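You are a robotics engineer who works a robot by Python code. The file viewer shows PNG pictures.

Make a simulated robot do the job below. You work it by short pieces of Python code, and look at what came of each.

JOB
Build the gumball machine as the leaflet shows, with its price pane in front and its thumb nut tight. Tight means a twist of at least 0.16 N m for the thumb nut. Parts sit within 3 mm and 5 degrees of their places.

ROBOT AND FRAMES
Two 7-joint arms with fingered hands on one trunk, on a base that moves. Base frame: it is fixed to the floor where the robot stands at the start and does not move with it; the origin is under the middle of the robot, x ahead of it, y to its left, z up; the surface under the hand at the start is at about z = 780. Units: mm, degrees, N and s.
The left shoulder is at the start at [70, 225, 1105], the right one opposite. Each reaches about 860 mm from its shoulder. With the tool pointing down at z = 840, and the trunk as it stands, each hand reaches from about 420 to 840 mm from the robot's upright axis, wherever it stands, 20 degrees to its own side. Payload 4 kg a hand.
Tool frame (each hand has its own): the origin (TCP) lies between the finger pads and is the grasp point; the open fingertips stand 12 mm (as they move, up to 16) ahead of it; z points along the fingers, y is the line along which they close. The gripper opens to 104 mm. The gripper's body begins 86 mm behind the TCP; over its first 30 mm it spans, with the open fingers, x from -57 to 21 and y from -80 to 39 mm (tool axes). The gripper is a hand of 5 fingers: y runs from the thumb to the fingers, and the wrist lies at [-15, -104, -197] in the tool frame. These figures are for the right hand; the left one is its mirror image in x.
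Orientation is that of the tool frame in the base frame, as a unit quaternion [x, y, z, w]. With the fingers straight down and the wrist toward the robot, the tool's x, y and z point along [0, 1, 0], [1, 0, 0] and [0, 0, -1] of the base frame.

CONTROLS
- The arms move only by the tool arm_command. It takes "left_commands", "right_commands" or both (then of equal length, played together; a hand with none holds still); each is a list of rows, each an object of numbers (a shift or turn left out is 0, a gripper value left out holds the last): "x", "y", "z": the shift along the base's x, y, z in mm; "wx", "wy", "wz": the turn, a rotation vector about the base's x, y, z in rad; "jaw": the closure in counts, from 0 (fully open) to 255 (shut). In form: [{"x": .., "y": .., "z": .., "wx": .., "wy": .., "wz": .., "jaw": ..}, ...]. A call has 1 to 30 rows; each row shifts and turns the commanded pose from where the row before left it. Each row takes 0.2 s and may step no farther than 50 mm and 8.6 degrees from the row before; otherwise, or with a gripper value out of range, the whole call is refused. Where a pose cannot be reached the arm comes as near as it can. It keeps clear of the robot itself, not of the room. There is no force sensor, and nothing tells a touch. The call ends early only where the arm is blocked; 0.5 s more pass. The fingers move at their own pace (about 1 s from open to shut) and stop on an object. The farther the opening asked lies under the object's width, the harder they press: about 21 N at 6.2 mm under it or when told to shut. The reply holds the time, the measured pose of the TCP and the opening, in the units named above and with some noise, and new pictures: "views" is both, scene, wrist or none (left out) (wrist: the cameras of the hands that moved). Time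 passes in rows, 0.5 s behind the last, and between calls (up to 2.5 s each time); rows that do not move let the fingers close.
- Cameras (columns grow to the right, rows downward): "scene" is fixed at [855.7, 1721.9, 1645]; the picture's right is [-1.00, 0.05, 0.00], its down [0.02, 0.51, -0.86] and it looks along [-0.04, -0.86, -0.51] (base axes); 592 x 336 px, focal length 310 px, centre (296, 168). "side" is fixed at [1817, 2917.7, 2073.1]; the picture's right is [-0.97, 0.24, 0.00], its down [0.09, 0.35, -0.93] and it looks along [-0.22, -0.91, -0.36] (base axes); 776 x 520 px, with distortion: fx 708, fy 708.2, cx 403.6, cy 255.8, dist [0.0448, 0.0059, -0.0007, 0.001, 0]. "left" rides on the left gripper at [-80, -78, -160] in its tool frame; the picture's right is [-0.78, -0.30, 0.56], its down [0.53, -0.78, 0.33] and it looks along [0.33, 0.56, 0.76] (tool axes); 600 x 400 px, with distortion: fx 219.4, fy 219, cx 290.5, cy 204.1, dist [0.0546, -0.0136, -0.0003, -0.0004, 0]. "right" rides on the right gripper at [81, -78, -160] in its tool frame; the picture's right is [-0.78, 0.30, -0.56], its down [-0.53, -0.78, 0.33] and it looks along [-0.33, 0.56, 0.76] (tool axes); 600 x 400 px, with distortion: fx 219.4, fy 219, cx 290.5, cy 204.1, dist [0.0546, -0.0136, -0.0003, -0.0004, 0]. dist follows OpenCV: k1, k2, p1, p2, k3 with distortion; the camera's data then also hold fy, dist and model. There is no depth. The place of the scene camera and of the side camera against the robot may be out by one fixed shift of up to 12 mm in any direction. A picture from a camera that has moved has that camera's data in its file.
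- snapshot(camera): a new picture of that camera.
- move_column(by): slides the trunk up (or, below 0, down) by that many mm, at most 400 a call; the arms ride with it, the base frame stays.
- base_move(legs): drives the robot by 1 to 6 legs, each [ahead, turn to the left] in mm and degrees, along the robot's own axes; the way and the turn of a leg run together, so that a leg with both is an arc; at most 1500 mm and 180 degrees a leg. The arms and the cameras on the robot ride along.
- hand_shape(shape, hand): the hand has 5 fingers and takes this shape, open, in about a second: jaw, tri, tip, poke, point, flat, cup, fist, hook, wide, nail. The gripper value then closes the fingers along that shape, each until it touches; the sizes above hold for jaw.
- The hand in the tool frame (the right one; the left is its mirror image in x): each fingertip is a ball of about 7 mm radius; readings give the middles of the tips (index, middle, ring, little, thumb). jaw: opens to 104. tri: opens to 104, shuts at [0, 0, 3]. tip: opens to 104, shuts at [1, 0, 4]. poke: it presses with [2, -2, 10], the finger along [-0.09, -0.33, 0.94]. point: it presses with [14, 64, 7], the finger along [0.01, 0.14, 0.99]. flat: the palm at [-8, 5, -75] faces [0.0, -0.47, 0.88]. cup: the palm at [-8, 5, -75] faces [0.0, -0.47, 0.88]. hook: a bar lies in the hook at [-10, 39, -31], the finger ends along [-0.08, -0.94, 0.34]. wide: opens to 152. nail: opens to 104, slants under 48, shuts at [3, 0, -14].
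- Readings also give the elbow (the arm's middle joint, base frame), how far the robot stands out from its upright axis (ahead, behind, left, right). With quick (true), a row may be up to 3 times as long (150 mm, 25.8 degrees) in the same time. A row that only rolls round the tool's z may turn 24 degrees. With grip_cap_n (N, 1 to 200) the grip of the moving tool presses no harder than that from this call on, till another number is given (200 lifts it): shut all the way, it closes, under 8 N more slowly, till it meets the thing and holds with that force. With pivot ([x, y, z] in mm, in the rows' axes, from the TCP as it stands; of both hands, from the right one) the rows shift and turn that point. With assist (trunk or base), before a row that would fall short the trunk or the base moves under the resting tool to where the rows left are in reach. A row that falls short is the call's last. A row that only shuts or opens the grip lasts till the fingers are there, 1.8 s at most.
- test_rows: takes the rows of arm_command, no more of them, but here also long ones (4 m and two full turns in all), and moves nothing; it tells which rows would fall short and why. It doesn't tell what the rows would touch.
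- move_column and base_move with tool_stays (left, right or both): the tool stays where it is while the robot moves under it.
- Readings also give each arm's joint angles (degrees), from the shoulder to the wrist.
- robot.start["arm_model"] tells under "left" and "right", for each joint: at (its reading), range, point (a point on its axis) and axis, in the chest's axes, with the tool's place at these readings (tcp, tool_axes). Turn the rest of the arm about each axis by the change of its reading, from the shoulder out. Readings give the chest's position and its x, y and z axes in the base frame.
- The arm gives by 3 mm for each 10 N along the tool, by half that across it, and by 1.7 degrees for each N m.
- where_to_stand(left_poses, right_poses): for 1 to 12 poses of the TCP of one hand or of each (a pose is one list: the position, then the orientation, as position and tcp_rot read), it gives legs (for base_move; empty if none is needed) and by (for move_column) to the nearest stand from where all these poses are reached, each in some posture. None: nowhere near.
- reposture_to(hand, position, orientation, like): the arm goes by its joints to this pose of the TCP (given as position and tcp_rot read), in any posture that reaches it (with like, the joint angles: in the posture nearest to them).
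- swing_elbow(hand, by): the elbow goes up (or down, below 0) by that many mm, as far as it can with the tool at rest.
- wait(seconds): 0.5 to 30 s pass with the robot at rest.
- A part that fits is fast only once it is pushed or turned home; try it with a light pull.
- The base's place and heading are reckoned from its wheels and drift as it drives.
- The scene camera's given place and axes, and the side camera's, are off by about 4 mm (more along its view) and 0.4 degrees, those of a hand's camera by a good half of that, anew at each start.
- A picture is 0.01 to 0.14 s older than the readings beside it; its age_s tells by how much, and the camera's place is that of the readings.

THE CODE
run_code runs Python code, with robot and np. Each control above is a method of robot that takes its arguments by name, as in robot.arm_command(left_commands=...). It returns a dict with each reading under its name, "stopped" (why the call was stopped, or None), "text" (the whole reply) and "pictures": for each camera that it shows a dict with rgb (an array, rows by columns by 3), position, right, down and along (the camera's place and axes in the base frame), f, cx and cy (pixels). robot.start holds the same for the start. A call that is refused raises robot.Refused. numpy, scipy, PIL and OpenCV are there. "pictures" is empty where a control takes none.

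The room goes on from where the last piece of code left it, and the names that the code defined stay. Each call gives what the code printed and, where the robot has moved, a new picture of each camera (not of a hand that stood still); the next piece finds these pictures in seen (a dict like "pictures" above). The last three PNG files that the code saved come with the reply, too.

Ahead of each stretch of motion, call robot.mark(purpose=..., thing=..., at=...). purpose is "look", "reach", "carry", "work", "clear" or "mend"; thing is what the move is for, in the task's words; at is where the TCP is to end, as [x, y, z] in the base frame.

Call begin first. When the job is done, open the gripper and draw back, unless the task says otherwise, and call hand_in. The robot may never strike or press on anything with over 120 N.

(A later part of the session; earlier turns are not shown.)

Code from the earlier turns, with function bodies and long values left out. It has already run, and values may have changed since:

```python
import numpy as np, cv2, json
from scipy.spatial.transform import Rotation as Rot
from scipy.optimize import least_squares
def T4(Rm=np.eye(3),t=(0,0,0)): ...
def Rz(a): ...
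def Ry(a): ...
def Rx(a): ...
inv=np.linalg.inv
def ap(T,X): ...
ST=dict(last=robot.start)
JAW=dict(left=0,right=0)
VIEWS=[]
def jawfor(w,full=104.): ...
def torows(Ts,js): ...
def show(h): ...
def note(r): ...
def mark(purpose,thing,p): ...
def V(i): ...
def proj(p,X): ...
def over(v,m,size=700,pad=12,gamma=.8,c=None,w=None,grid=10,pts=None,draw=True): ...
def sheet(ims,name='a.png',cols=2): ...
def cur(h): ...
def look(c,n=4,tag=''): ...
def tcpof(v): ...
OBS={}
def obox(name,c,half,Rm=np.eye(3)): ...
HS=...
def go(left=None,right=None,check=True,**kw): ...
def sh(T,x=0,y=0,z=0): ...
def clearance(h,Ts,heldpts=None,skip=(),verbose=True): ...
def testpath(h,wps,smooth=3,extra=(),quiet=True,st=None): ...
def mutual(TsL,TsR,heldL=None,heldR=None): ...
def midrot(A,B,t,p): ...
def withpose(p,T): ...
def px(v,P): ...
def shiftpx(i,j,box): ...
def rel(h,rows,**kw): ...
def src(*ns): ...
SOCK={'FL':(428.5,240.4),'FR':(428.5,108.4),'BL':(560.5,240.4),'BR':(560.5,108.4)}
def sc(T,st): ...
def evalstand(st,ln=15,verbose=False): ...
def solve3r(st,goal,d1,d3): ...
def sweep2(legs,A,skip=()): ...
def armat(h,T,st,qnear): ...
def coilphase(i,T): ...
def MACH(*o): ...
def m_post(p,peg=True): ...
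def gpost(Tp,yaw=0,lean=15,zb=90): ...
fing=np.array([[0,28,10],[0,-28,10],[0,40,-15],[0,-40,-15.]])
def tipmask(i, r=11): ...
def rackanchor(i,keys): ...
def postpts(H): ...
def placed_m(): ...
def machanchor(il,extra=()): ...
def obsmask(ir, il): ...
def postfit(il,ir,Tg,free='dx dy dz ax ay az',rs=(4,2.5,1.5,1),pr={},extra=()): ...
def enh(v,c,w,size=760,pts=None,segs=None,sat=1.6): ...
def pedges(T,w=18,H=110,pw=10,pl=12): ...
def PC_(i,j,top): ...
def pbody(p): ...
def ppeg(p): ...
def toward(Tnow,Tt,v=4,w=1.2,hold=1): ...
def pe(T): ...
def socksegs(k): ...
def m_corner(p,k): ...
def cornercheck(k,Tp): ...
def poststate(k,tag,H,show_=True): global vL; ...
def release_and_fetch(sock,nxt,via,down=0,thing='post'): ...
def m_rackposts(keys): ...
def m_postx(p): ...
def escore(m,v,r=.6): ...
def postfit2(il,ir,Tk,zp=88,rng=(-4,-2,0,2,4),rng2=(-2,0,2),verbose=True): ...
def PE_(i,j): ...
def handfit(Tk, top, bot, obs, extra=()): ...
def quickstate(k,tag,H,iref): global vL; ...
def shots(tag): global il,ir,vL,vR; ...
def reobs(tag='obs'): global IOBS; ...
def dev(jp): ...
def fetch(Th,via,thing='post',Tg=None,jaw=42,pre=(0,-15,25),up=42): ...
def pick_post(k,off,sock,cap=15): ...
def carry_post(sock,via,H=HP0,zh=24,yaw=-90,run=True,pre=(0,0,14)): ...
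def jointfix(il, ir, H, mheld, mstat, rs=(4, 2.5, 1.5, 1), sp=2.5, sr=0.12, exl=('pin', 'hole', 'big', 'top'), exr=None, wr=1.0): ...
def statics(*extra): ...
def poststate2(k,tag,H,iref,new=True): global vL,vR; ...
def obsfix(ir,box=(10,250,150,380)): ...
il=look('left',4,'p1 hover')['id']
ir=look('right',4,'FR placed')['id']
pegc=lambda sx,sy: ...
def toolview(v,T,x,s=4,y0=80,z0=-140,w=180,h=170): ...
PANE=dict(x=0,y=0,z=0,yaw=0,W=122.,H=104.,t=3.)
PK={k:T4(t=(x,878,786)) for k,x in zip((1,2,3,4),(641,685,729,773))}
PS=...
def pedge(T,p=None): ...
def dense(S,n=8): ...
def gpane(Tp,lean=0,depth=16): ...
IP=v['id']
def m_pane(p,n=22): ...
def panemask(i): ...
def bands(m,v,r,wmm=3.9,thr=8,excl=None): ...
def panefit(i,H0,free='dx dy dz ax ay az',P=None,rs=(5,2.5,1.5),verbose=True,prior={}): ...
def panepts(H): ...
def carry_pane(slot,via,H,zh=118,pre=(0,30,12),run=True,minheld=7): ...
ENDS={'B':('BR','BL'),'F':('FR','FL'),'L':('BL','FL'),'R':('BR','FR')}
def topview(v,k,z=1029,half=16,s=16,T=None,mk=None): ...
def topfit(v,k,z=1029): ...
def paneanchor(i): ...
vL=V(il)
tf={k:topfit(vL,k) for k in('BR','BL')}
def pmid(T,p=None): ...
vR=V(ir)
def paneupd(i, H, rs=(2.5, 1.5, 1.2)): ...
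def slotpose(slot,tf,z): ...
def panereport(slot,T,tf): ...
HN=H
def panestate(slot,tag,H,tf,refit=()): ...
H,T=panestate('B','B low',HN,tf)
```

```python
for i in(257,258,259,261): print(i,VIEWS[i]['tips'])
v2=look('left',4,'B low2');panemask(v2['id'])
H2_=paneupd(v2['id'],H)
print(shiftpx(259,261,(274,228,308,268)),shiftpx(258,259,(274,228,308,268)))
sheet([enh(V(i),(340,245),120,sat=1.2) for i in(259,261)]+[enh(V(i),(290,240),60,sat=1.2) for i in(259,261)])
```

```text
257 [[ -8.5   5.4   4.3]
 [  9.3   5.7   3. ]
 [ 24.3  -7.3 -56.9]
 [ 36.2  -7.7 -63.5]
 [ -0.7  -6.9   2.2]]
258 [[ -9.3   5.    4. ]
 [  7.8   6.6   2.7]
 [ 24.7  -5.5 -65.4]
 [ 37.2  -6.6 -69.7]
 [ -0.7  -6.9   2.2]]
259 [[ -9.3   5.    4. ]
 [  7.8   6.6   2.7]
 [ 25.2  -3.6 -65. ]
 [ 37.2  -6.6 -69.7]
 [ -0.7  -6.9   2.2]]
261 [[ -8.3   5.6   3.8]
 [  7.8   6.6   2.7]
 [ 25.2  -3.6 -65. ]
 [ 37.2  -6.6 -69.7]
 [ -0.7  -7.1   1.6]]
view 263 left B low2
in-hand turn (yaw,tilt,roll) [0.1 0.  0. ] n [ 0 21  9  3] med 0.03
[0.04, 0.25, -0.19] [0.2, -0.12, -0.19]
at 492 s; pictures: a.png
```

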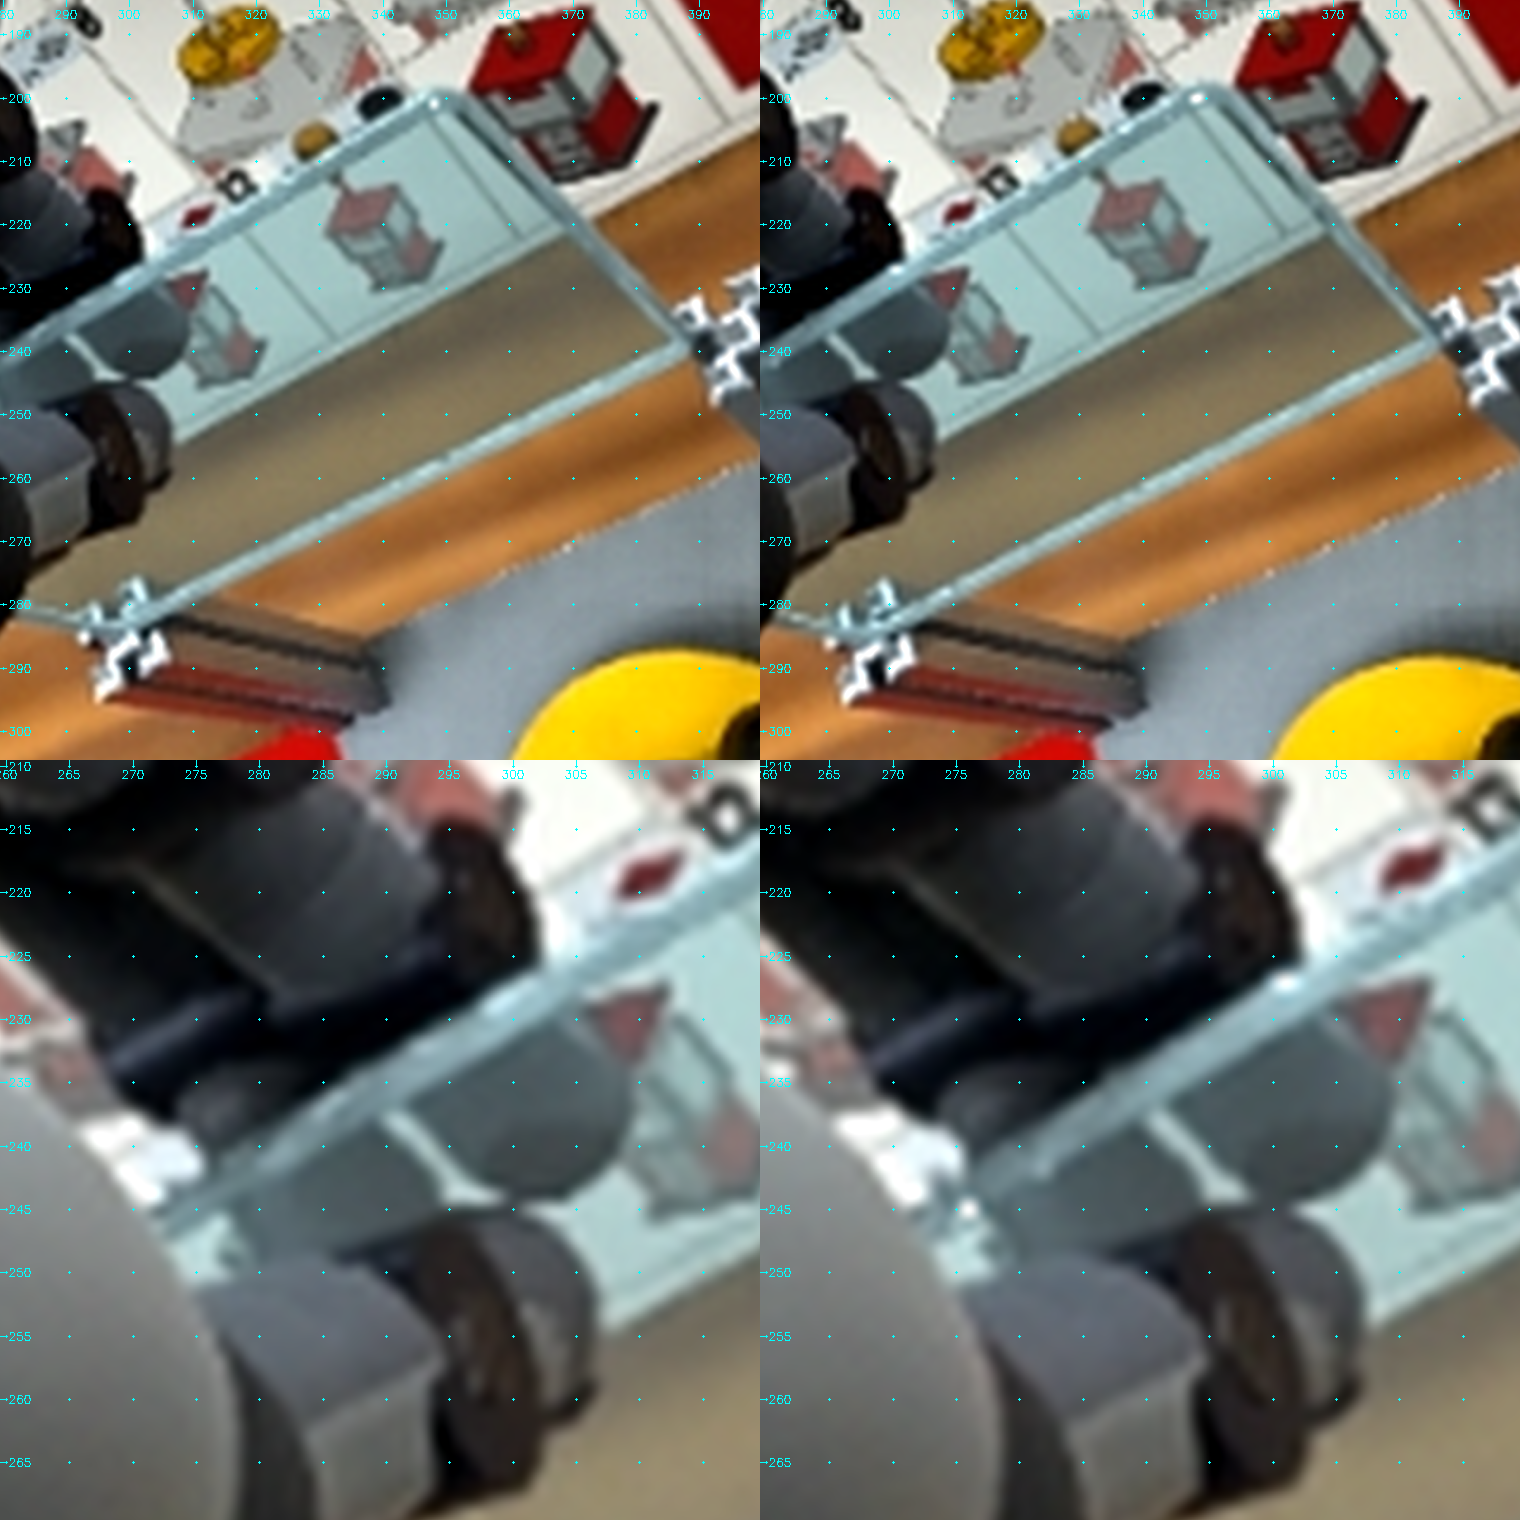

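```python
def steer(Tnow,Tt,n=3,hold=1,h='left'):
    # relative move of a held part, no grip value in the rows
    Tc=cur(h);Te=Tt@inv(Tnow)@Tc;Ts=[midrot(Tc,Te,k/n,Tc[:3,3]+(Te[:3,3]-Tc[:3,3])*k/n) for k in range(n+1)]
    rows=torows(Ts,[JAW[h]]*len(Ts))
    for r in rows: r.pop('jaw',None)
    r=note(robot.arm_command(**{h+'_commands':rows+[{}]*hold}));show(h)
    t=[l for l in r['text'].split('\n') if 'reach' in l or 'short' in l]
    if t or r['stopped']: print(t,r['stopped'])
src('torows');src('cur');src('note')
H=H2_;T=tcpof(V(261))@H
steer(T,slotpose('B',tf,1031.3),3)
H,T=panestate('B','B low3',H,tf);print(ST['last']['left_fingertips'])
```

```text
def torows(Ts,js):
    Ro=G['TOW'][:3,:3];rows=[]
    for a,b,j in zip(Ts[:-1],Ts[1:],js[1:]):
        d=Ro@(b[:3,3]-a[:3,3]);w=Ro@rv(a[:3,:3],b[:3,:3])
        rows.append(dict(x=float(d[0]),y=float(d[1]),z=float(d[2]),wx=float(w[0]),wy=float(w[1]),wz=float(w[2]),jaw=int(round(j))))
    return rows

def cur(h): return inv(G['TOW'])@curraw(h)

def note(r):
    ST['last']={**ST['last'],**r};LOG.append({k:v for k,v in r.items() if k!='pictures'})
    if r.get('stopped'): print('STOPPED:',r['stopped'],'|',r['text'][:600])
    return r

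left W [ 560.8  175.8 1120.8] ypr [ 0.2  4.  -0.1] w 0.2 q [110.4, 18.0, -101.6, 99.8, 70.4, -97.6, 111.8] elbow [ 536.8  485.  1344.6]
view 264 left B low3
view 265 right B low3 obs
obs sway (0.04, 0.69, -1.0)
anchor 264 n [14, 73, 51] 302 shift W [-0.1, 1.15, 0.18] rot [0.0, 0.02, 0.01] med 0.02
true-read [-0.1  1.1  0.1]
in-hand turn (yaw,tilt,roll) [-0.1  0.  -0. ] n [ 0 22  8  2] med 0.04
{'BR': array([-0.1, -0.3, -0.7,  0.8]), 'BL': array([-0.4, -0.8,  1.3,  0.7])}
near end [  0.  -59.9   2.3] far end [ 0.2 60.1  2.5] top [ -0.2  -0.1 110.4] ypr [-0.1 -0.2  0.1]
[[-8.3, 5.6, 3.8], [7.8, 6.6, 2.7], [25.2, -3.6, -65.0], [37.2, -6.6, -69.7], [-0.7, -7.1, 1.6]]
at 493 s; pictures: scene, side, a.png
```

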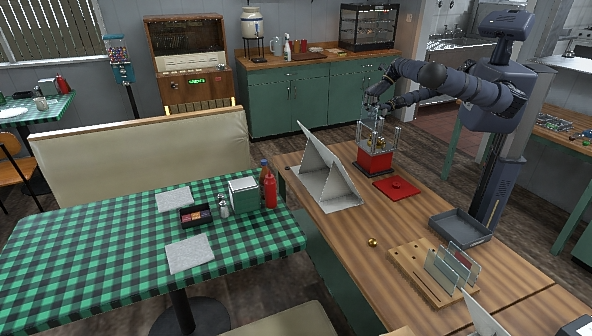

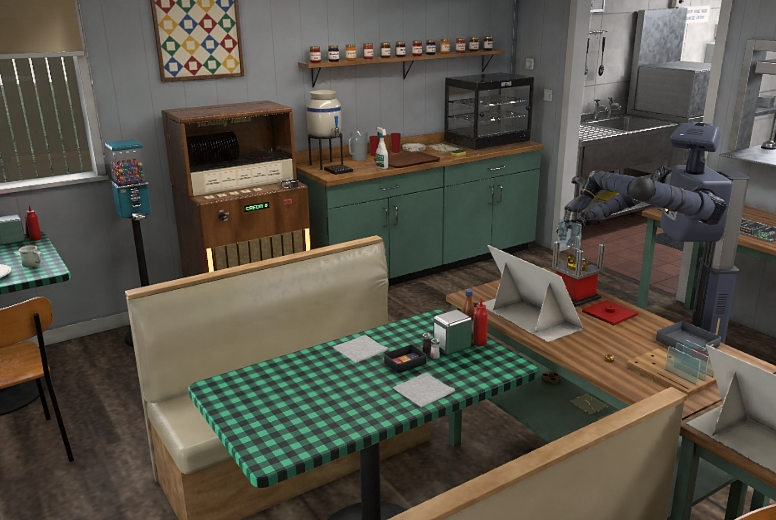

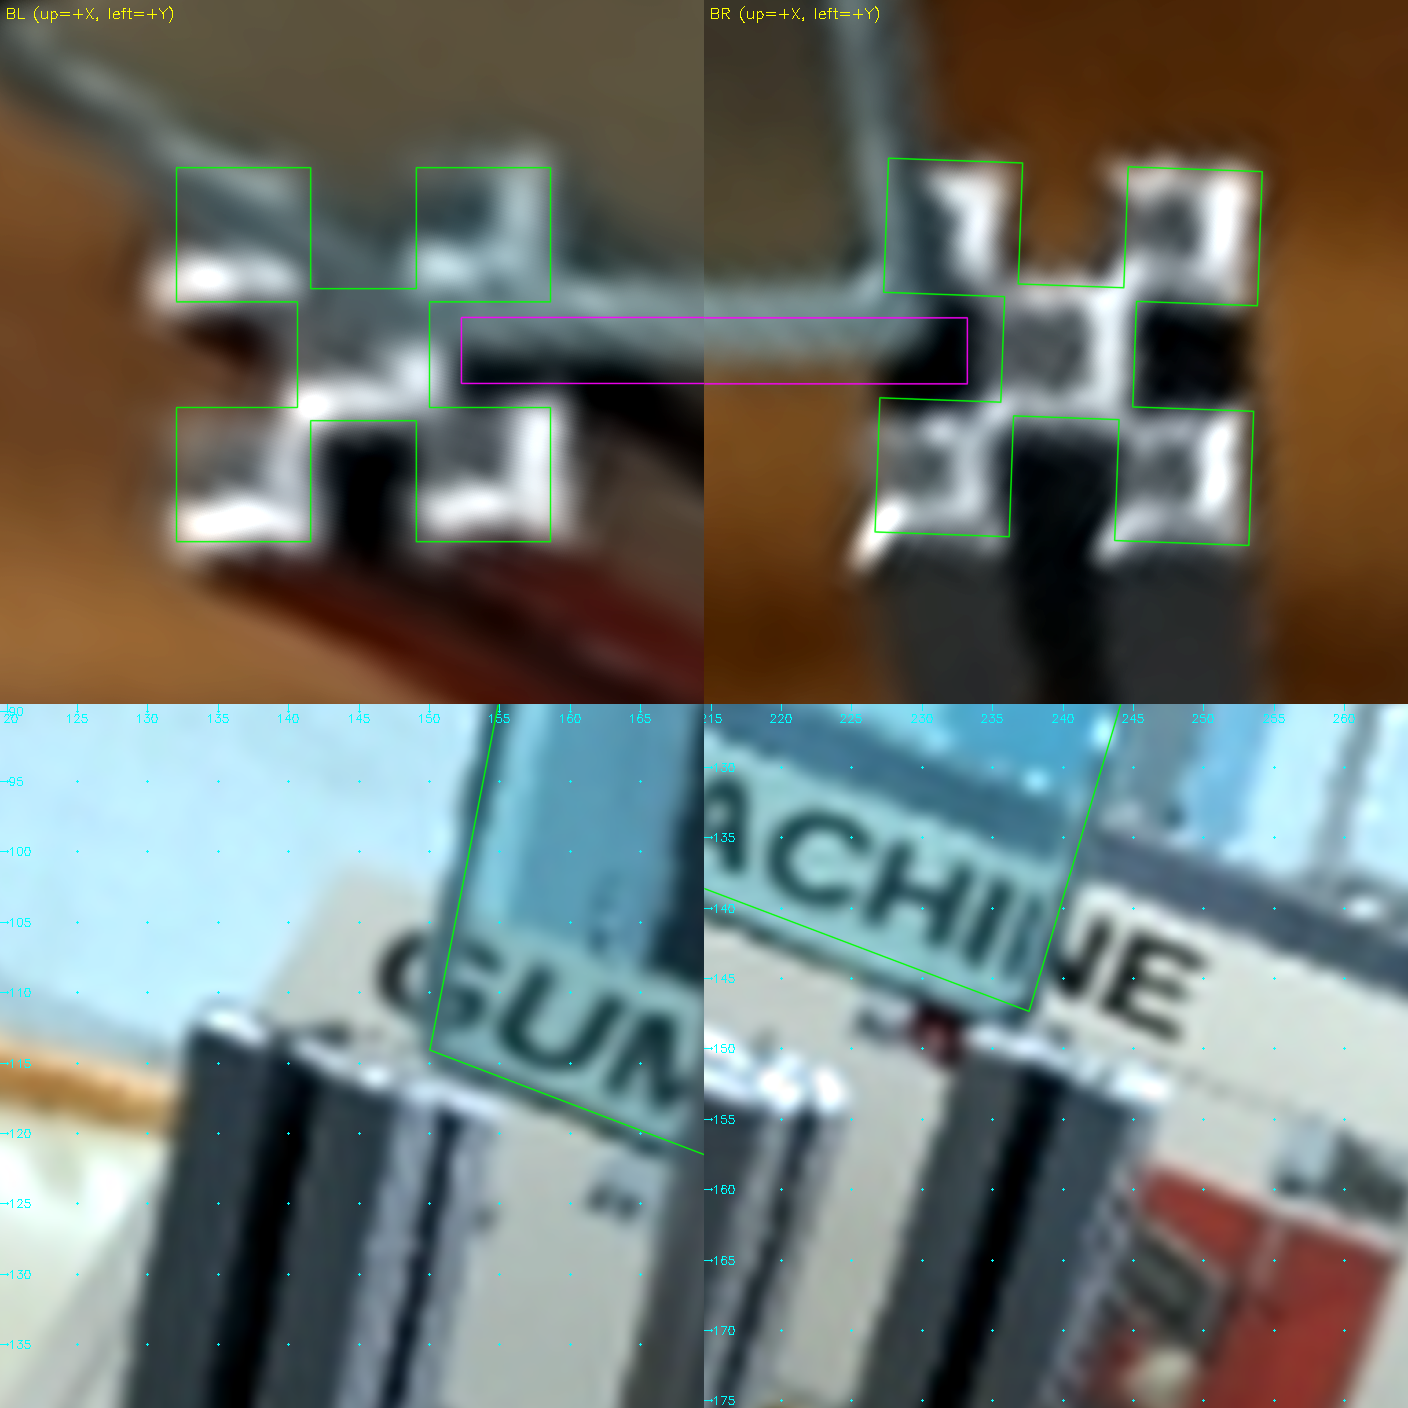

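```python
rel('left',[(-.1,-.2,-2),(0,-.1,-2),(0,0,-3),(0,0,-3),(0,0,0)])
H,T=panestate('B','B in',H,tf);print(ST['last']['left_fingertips'])
```

```text
left W [ 559.9  174.3 1110.8] ypr [ 0.1  3.9 -0.1] w 0.2 q [109.4, 17.8, -102.1, 100.0, 69.5, -97.2, 112.5] elbow [ 536.5  479.8 1339. ]
view 266 left B in
view 267 right B in obs
obs sway (0.04, 0.69, -1.0)
anchor 266 n [14, 70, 51] 298 shift W [-0.23, 1.81, 0.37] rot [0.12, 0.02, 0.08] med 0.02
true-read [0.1 1.6 0.5]
in-hand turn (yaw,tilt,roll) [-0.2 -0.  -0.4] n [ 0 22  9  1] med 0.06
{'BR': array([-0.1, -0.3, -0.3,  0.8]), 'BL': array([-0.4, -0.8,  3.7,  0.7])}
near end [ -1.  -61.4  -7. ] far end [ 0.  58.6 -7.5] top [ -0.9  -1.  100.8] ypr [-0.5 -0.2 -0.2]
[[-8.3, 5.6, 3.8], [7.8, 6.6, 2.7], [25.2, -3.6, -65.0], [37.2, -6.6, -69.7], [-0.7, -7.1, 1.6]]
at 494 s; pictures: scene, left, side, a.png
```

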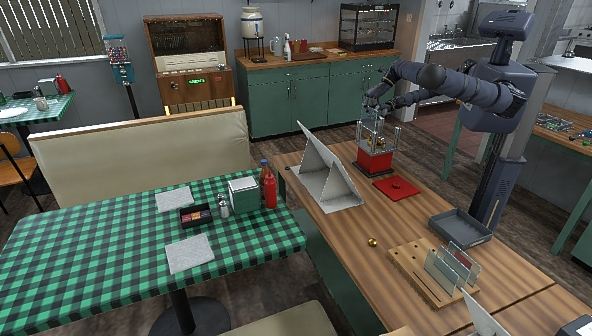

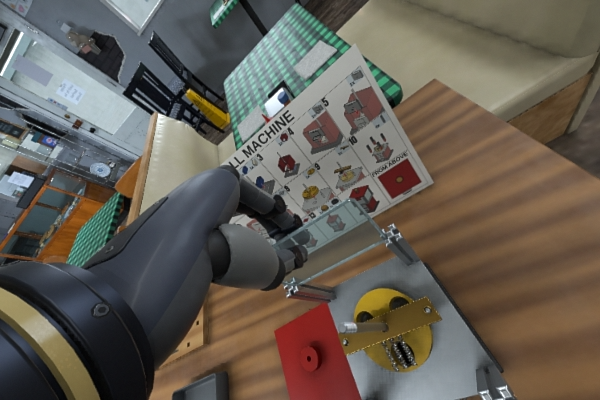

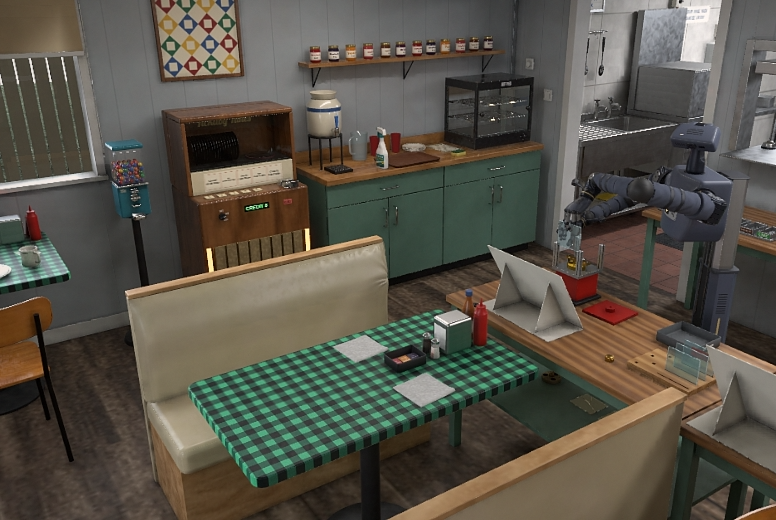

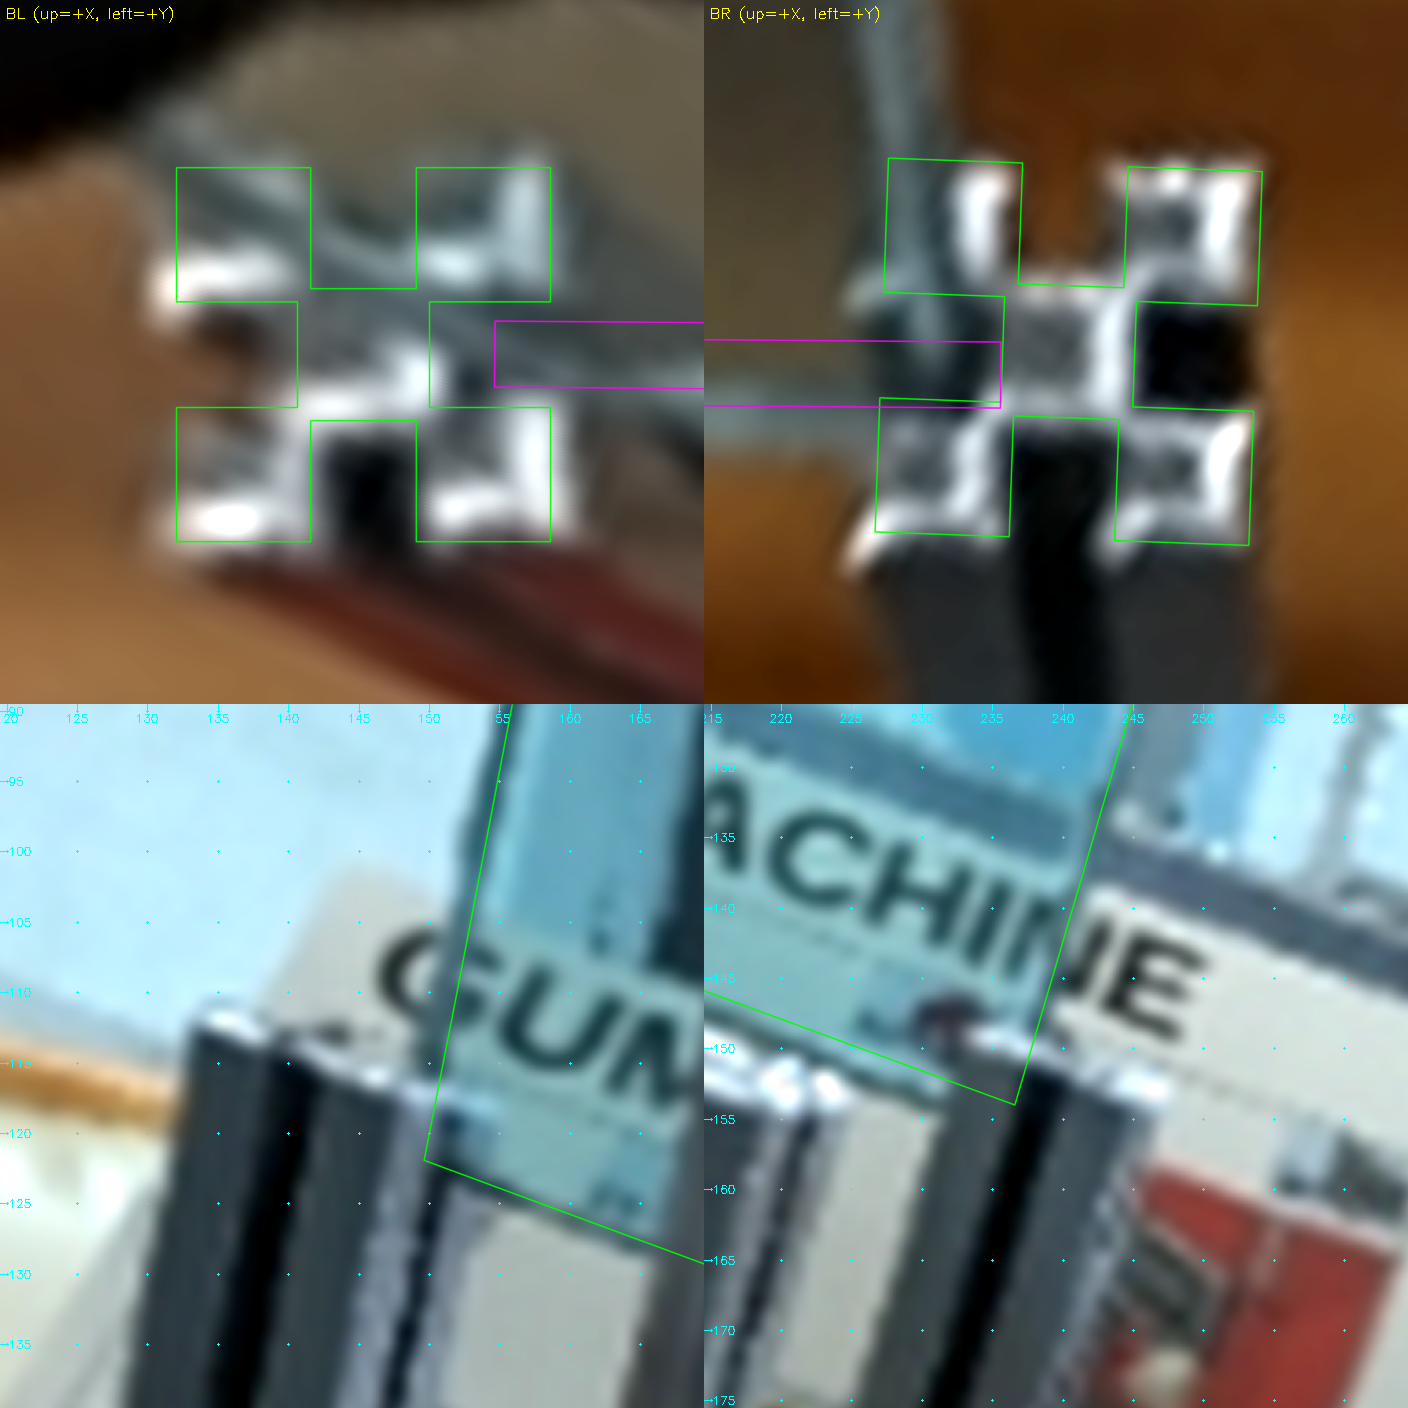

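```python
c=clearance('left',[sh(cur('left'),z=-z) for z in(40,70,101)],fing,skip=())
rel('left',[(.2,.3,-6),(.2,.3,-10),(.1,.1,-13),(0,0,-14),(0,0,-14),(0,0,-14),(0,0,-12),(0,0,-8),(0,0,-4),(0,0,0)])
print([l for l in ST['last']['text'].split('\n') if 'reach' in l or 'short' in l])
shots('B down');paneanchor(il);H=paneupd(il,H);T=tcpof(V(il))@H;panereport('B',T,tf);print(ST['last']['left_fingertips'])
sheet([enh(V(il),(340,240),130,segs=pmid(T),sat=1.2),enh(V(ir),px(V(ir),[560,174,1000]),170,segs=pmid(T),sat=1.2)])
```

```text
hand [23, 0, -11]
held [21, 20, 20]
left W [ 559.4  174.5 1016.3] ypr [ 0.1  4.  -0.2] w 0.2 q [101.3, 16.4, -109.0, 100.9, 61.3, -91.8, 119.7] elbow [ 546.6  470.7 1292. ]
[]
view 268 left B down
view 269 right B down obs
obs sway (0.04, 0.69, -1.0)
anchor 268 n [13, 73, 50] 330 shift W [1.58, 0.23, 2.28] rot [-0.39, 0.1, 0.07] med 0.02
true-read [0.4 0.6 1.8]
in-hand turn (yaw,tilt,roll) [-0.3  0.2  0.1] n [ 0 13] med 0.09
near end [  -2.1  -62.  -100.3] far end [  -1.1   57.9 -100.5] top [-0.9 -1.8  7.6] ypr [-0.5  0.4 -0.1]
[[-8.3, 5.6, 3.8], [7.8, 6.6, 2.7], [25.2, -3.6, -65.0], [37.2, -6.6, -69.7], [-0.7, -7.1, 1.6]]
at 497 s; pictures: scene, left, side, a.png
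```

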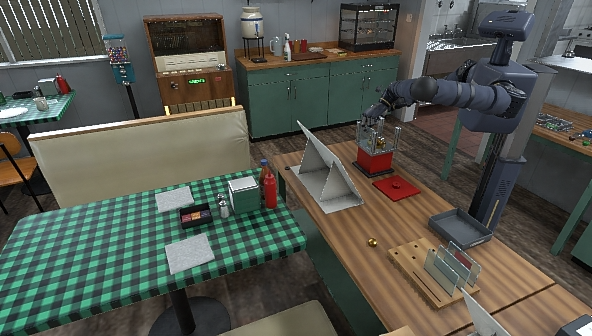

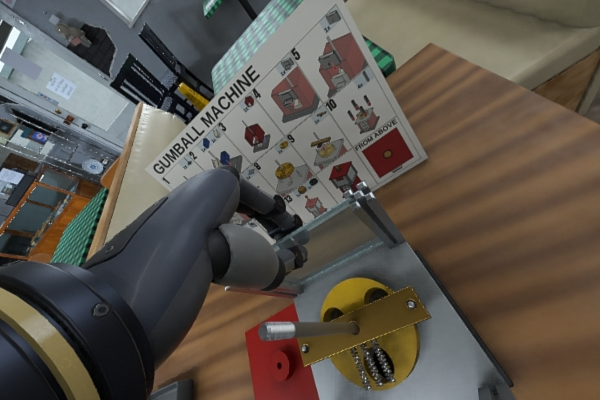

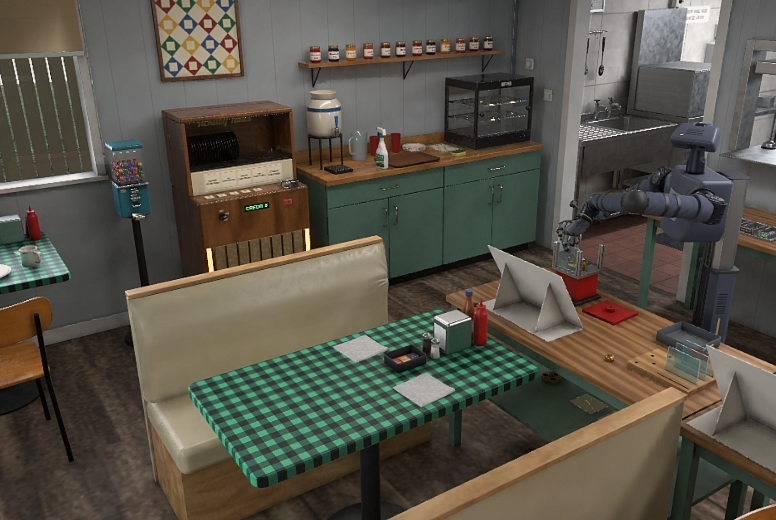

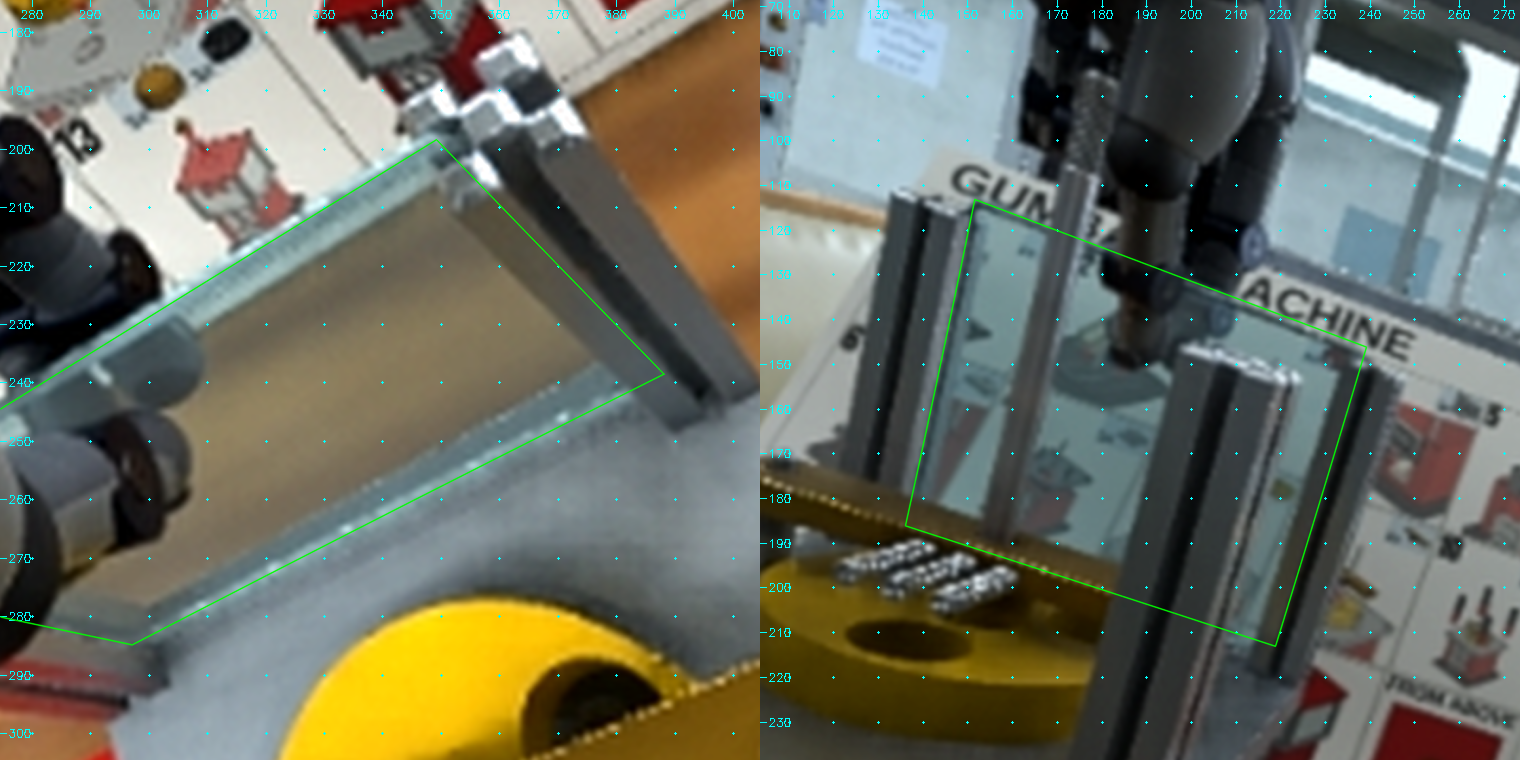

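```python
HS_OPEN=HS.copy()
HS[8]=(2,-34,-75,17);HS[9]=(0,-38,-47,13);HS[2]=(-15,-45,-120,29)
print(OBS['rod'][1],ap(inv(tcpof(V(il))),[495.5,174.8,1075.6]))
c=clearance('left',[sh(cur('left'),z=-z) for z in(0,8)],fing)
assert c[:,0].min()>4
rel('left',[(.4,.3,-3),(.3,.2,-2.7),(0,0,-2),(0,0,0)])
shots('B seat');paneanchor(il);T=tcpof(V(il))@H;panereport('B',T,tf);print(ST['last']['left_fingertips'],shiftpx(268,il,(276,228,300,250)))
S=slotpose('B',tf,921)
sheet([enh(V(il),(340,240),130,segs=pmid(S),sat=1.2),enh(V(il),(355,200),40,sat=1.2),enh(V(ir),(160,120),60,segs=pmid(S),sat=1.2),enh(V(ir),(230,150),60,segs=pmid(S),sat=1.2)])
```

```text
[  4.3   4.3 140.5] [ -0.2 -60.5 -61.5]
hand [6, 5]
held [19, 19]
left W [ 560.5  175.5 1010.2] ypr [ 0.1  4.1 -0.3] w 0.2 q [100.6, 16.5, -109.3, 100.8, 60.5, -91.5, 120.0] elbow [ 545.8  466.7 1288.3]
view 270 left B seat
view 271 right B seat obs
obs sway (0.03, 1.06, -0.94)
anchor 270 n [12, 74, 51] 326 shift W [0.71, 0.24, 2.59] rot [-0.32, 0.14, 0.09] med 0.02
true-read [-0.3  0.4  2.1]
near end [  -1.7  -61.4 -106. ] far end [  -0.6   58.6 -106.5] top [-0.6 -0.9  1.8] ypr [-0.5  0.3 -0.2]
[[-8.3, 5.6, 3.8], [7.8, 6.6, 2.7], [25.2, -3.6, -65.0], [37.2, -6.6, -69.7], [-0.7, -7.1, 1.6]] [0.04, -0.19, -0.25]
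at 498 s; pictures: scene, left, side, a.png
```

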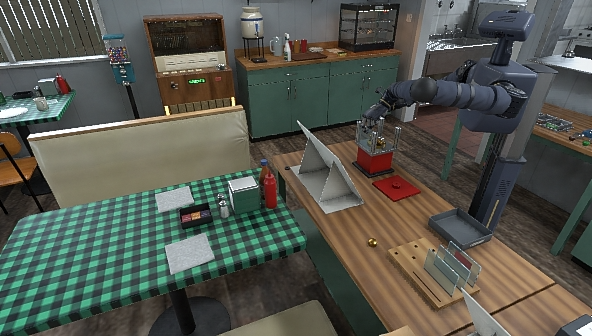

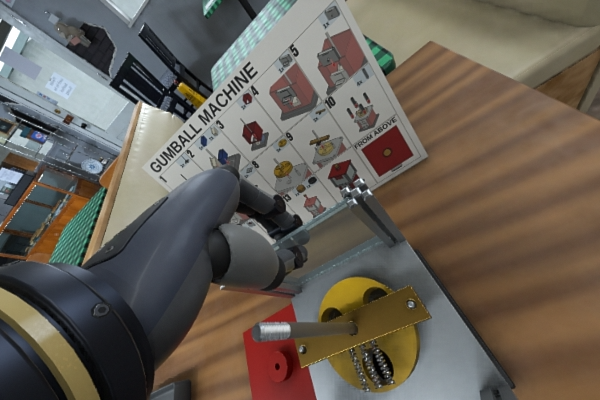

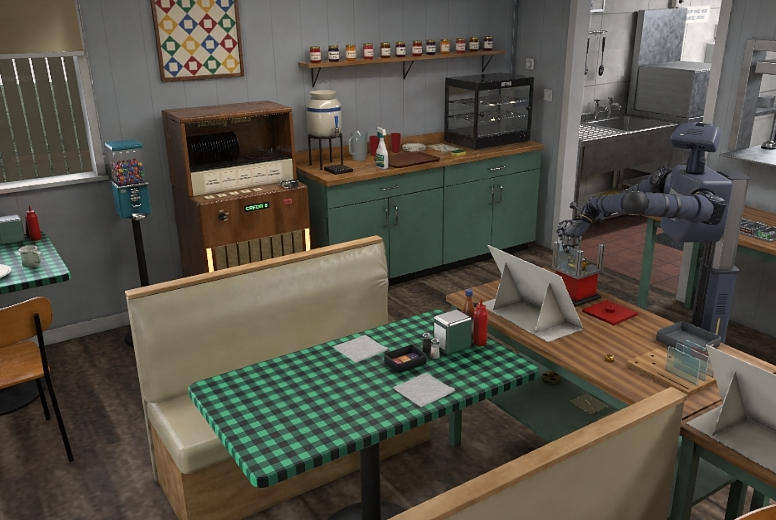

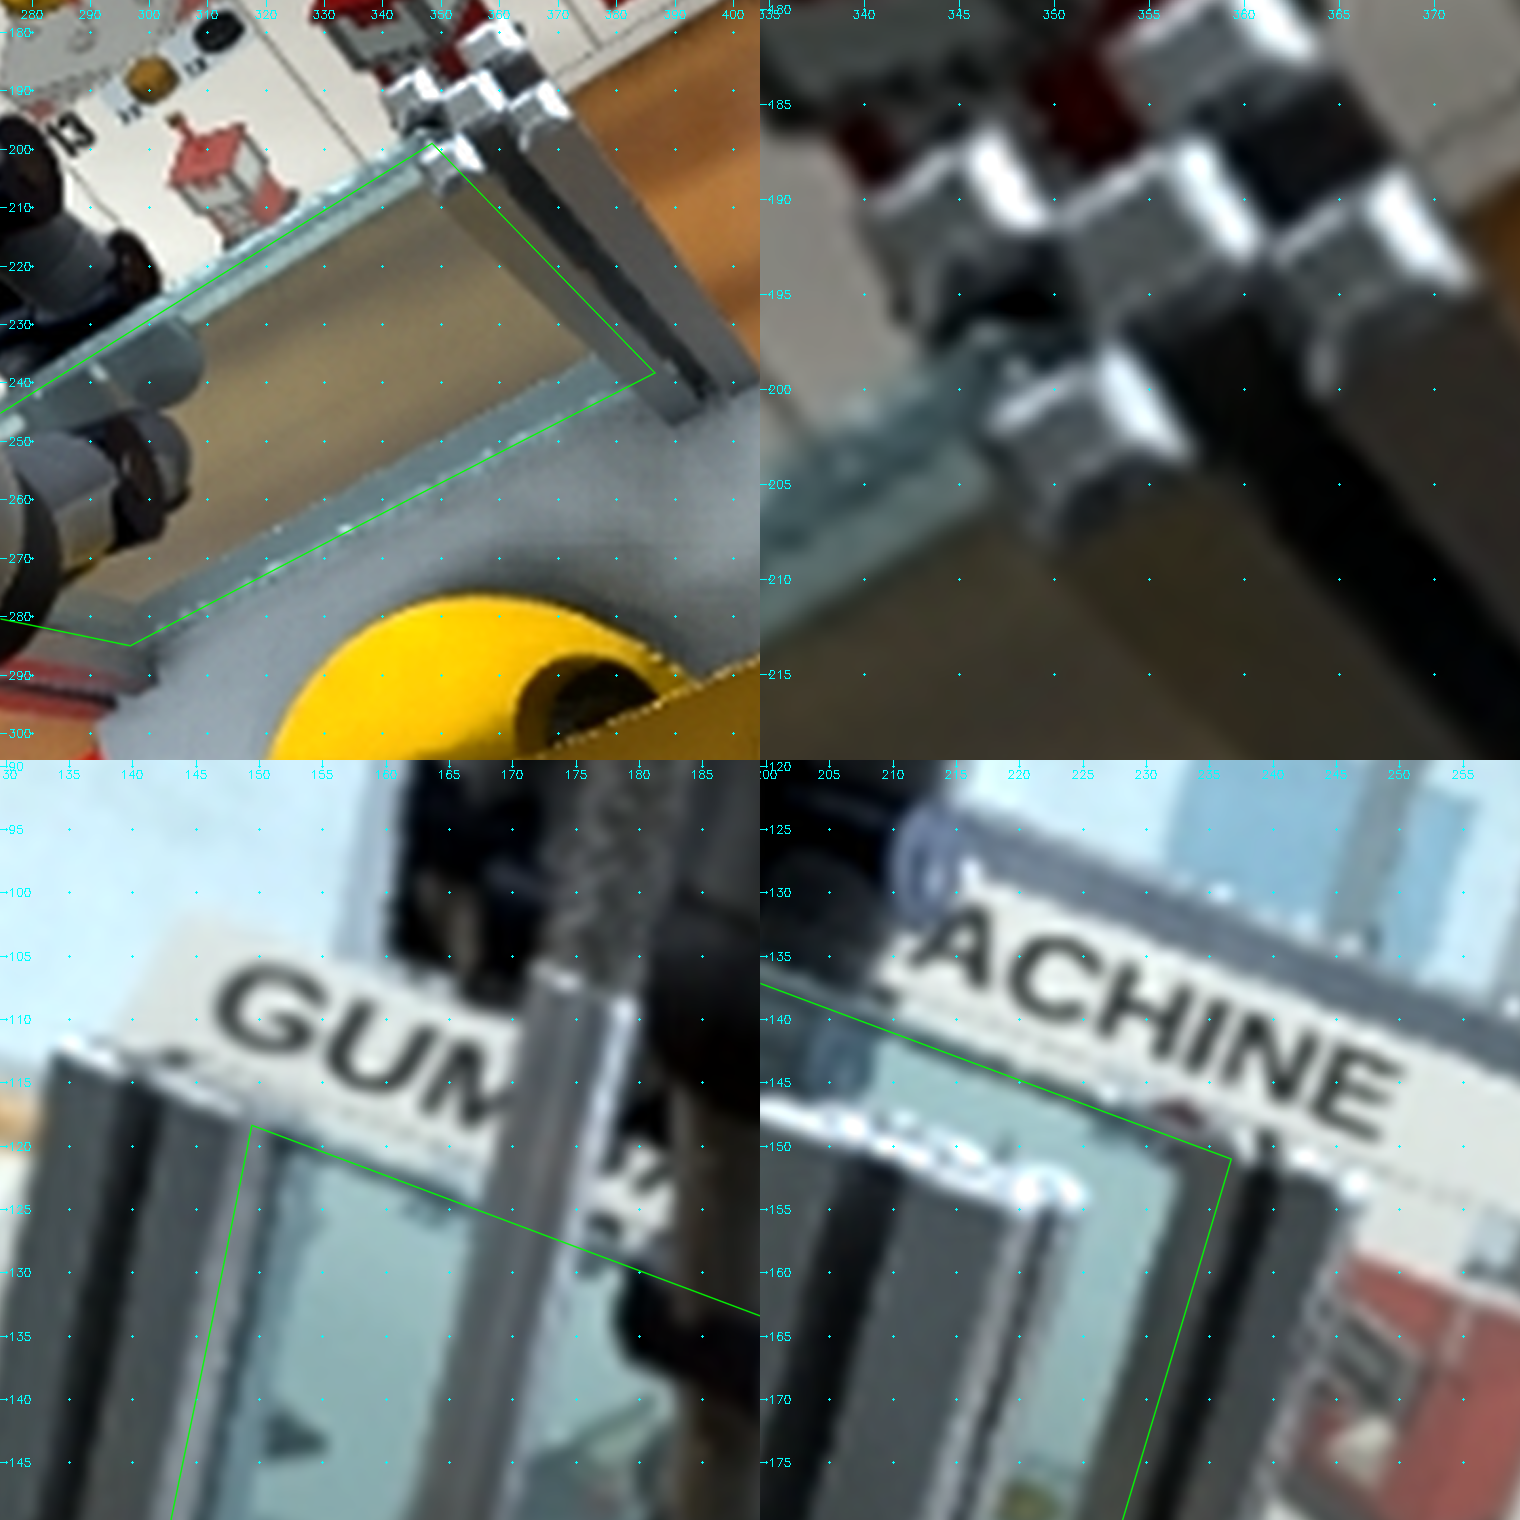

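```python
TIPS=np.array([[-9,17,10],[10,17,10],[0,-18,10],[-9,34,-7],[10,36,-7],[0,-35,-15],[10,47,-30]],float)
def release_pane(slot):
    mark('clear','pane',sh(cur('left'),z=45))
    rel('left',[(0,0,1.2,jawfor(16))]);S=PS[slot];obox('pane'+slot,(*S[:2,3],975),(2,62,54),S[:3,:3])
def fetch_pane(k,via,xt,thing='plain pane',run=True,up=(0,0,40)):
    Tc=cur('left');Tg=sh(gpane(T4(t=(xt,878,890-PANE['H']))),x=.5,y=0);j=jawfor(20)
    WL=[(sh(Tc,*up),18,jawfor(17))]+[(midrot(Tc,Tg,t,P),v,j,8) for t,P,v in via]+[(sh(Tg,-3,-14,62),36,j,8),(sh(Tg,z=34),18,j),(Tg,11,jawfor(18))]
    ok,Ts=testpath('left',WL,quiet=False);c=clearance('left',Ts,TIPS);mu=mutual(Ts,[cur('right')]*len(Ts),TIPS);print(len(Ts),min(mu))
    good=ok and c[:,0].min()>2 and c[:,1].min()>2.5 and min(mu)>18
    if run and good: mark('reach',thing,Tg);go(left=WL,hold=1);print([l for l in ST['last']['text'].split('\n') if 'reach' in l or 'short' in l])
    else: print('not run',good)
    return good
obox('paneB',(560.5,174.4,975),(2,62,54))
via=[(.1,(566,215,1085),34),(.3,(585,370,1085),48),(.6,(650,590,1040),48),(.9,(712,790,975),46)]
fetch_pane(3,via,728.6,run=False,up=(2,0,40))
```

```text
left every row is in reach
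hand [6, 7, 8, 14, 33, 63, 92, 110, 140, 174, 211, 226, 231, 243, 219, 183, 151, 125, 107, 91, 74, 58, 44, 33, 22, 14, 11]
held [15, 15, 14, 15, 29, 41, 50, 81, 122, 164, 195, 193, 202, 220, 213, 172, 133, 97, 70, 53, 38, 24, 15, 15, 10, 7, 7]
27 134
not run True
at 498 s; pictures: scene, side
```

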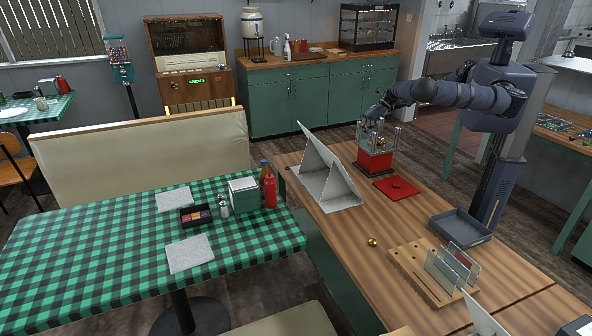

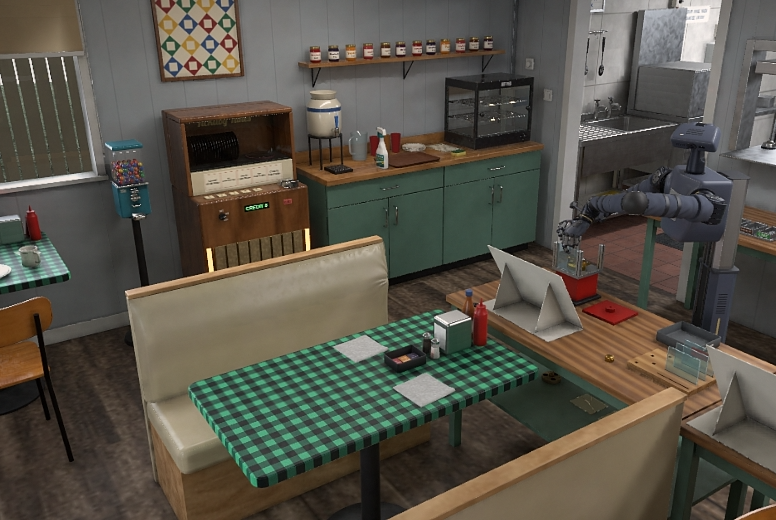

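```python
release_pane('B')
if fetch_pane(3,via,728.6,up=(2,0,40)):
    v=look('left',4,'pane3 pre');print(ST['last']['left_fingertips'])
    PK[3]=T4(t=(728.6,878,783));w=look('right',4,'B released');obsfix(w['id']);w=V(w['id'])
    sheet([enh(v,(325,245),130,segs=pmid(PK[3]),sat=1.2),enh(w,px(w,[560,174,1000]),170,segs=pmid(PS['B']),sat=1.2)])
```

```text
left W [ 560.1  175.9 1009.2] ypr [ 0.1  4.  -0.2] w 3.7 q [100.5, 16.5, -109.3, 100.9, 60.5, -91.5, 120.0] elbow [ 548.8  473.7 1290.8]
left every row is in reach
hand [6, 7, 8, 13, 33, 62, 92, 110, 140, 174, 210, 226, 230, 243, 219, 184, 151, 125, 107, 91, 74, 59, 44, 33, 22, 14, 11]
held [15, 15, 15, 15, 29, 41, 50, 81, 121, 164, 195, 193, 202, 220, 213, 172, 134, 97, 70, 53, 38, 24, 15, 15, 10, 7, 7]
27 133
left W [730.9 879.2 874.2] ypr [ 0.1  0.4 -0.3] w 17.5 q [119.0, 111.7, -135.2, 76.2, 81.3, -33.0, 4.4] elbow [ 333.8  888.1 1175.9]
   err [1.8 1.2 0.2] [-0.3 -0.4  0.1] rows 27
[]
view 272 left pane3 pre
[[-8.2, 16.4, 4.2], [8.0, 15.9, 4.5], [25.1, -6.5, -54.4], [36.6, -8.0, -62.1], [0.1, -17.2, 3.5]]
view 273 right B released
at 504 s; pictures: scene, left, side, a.png
```

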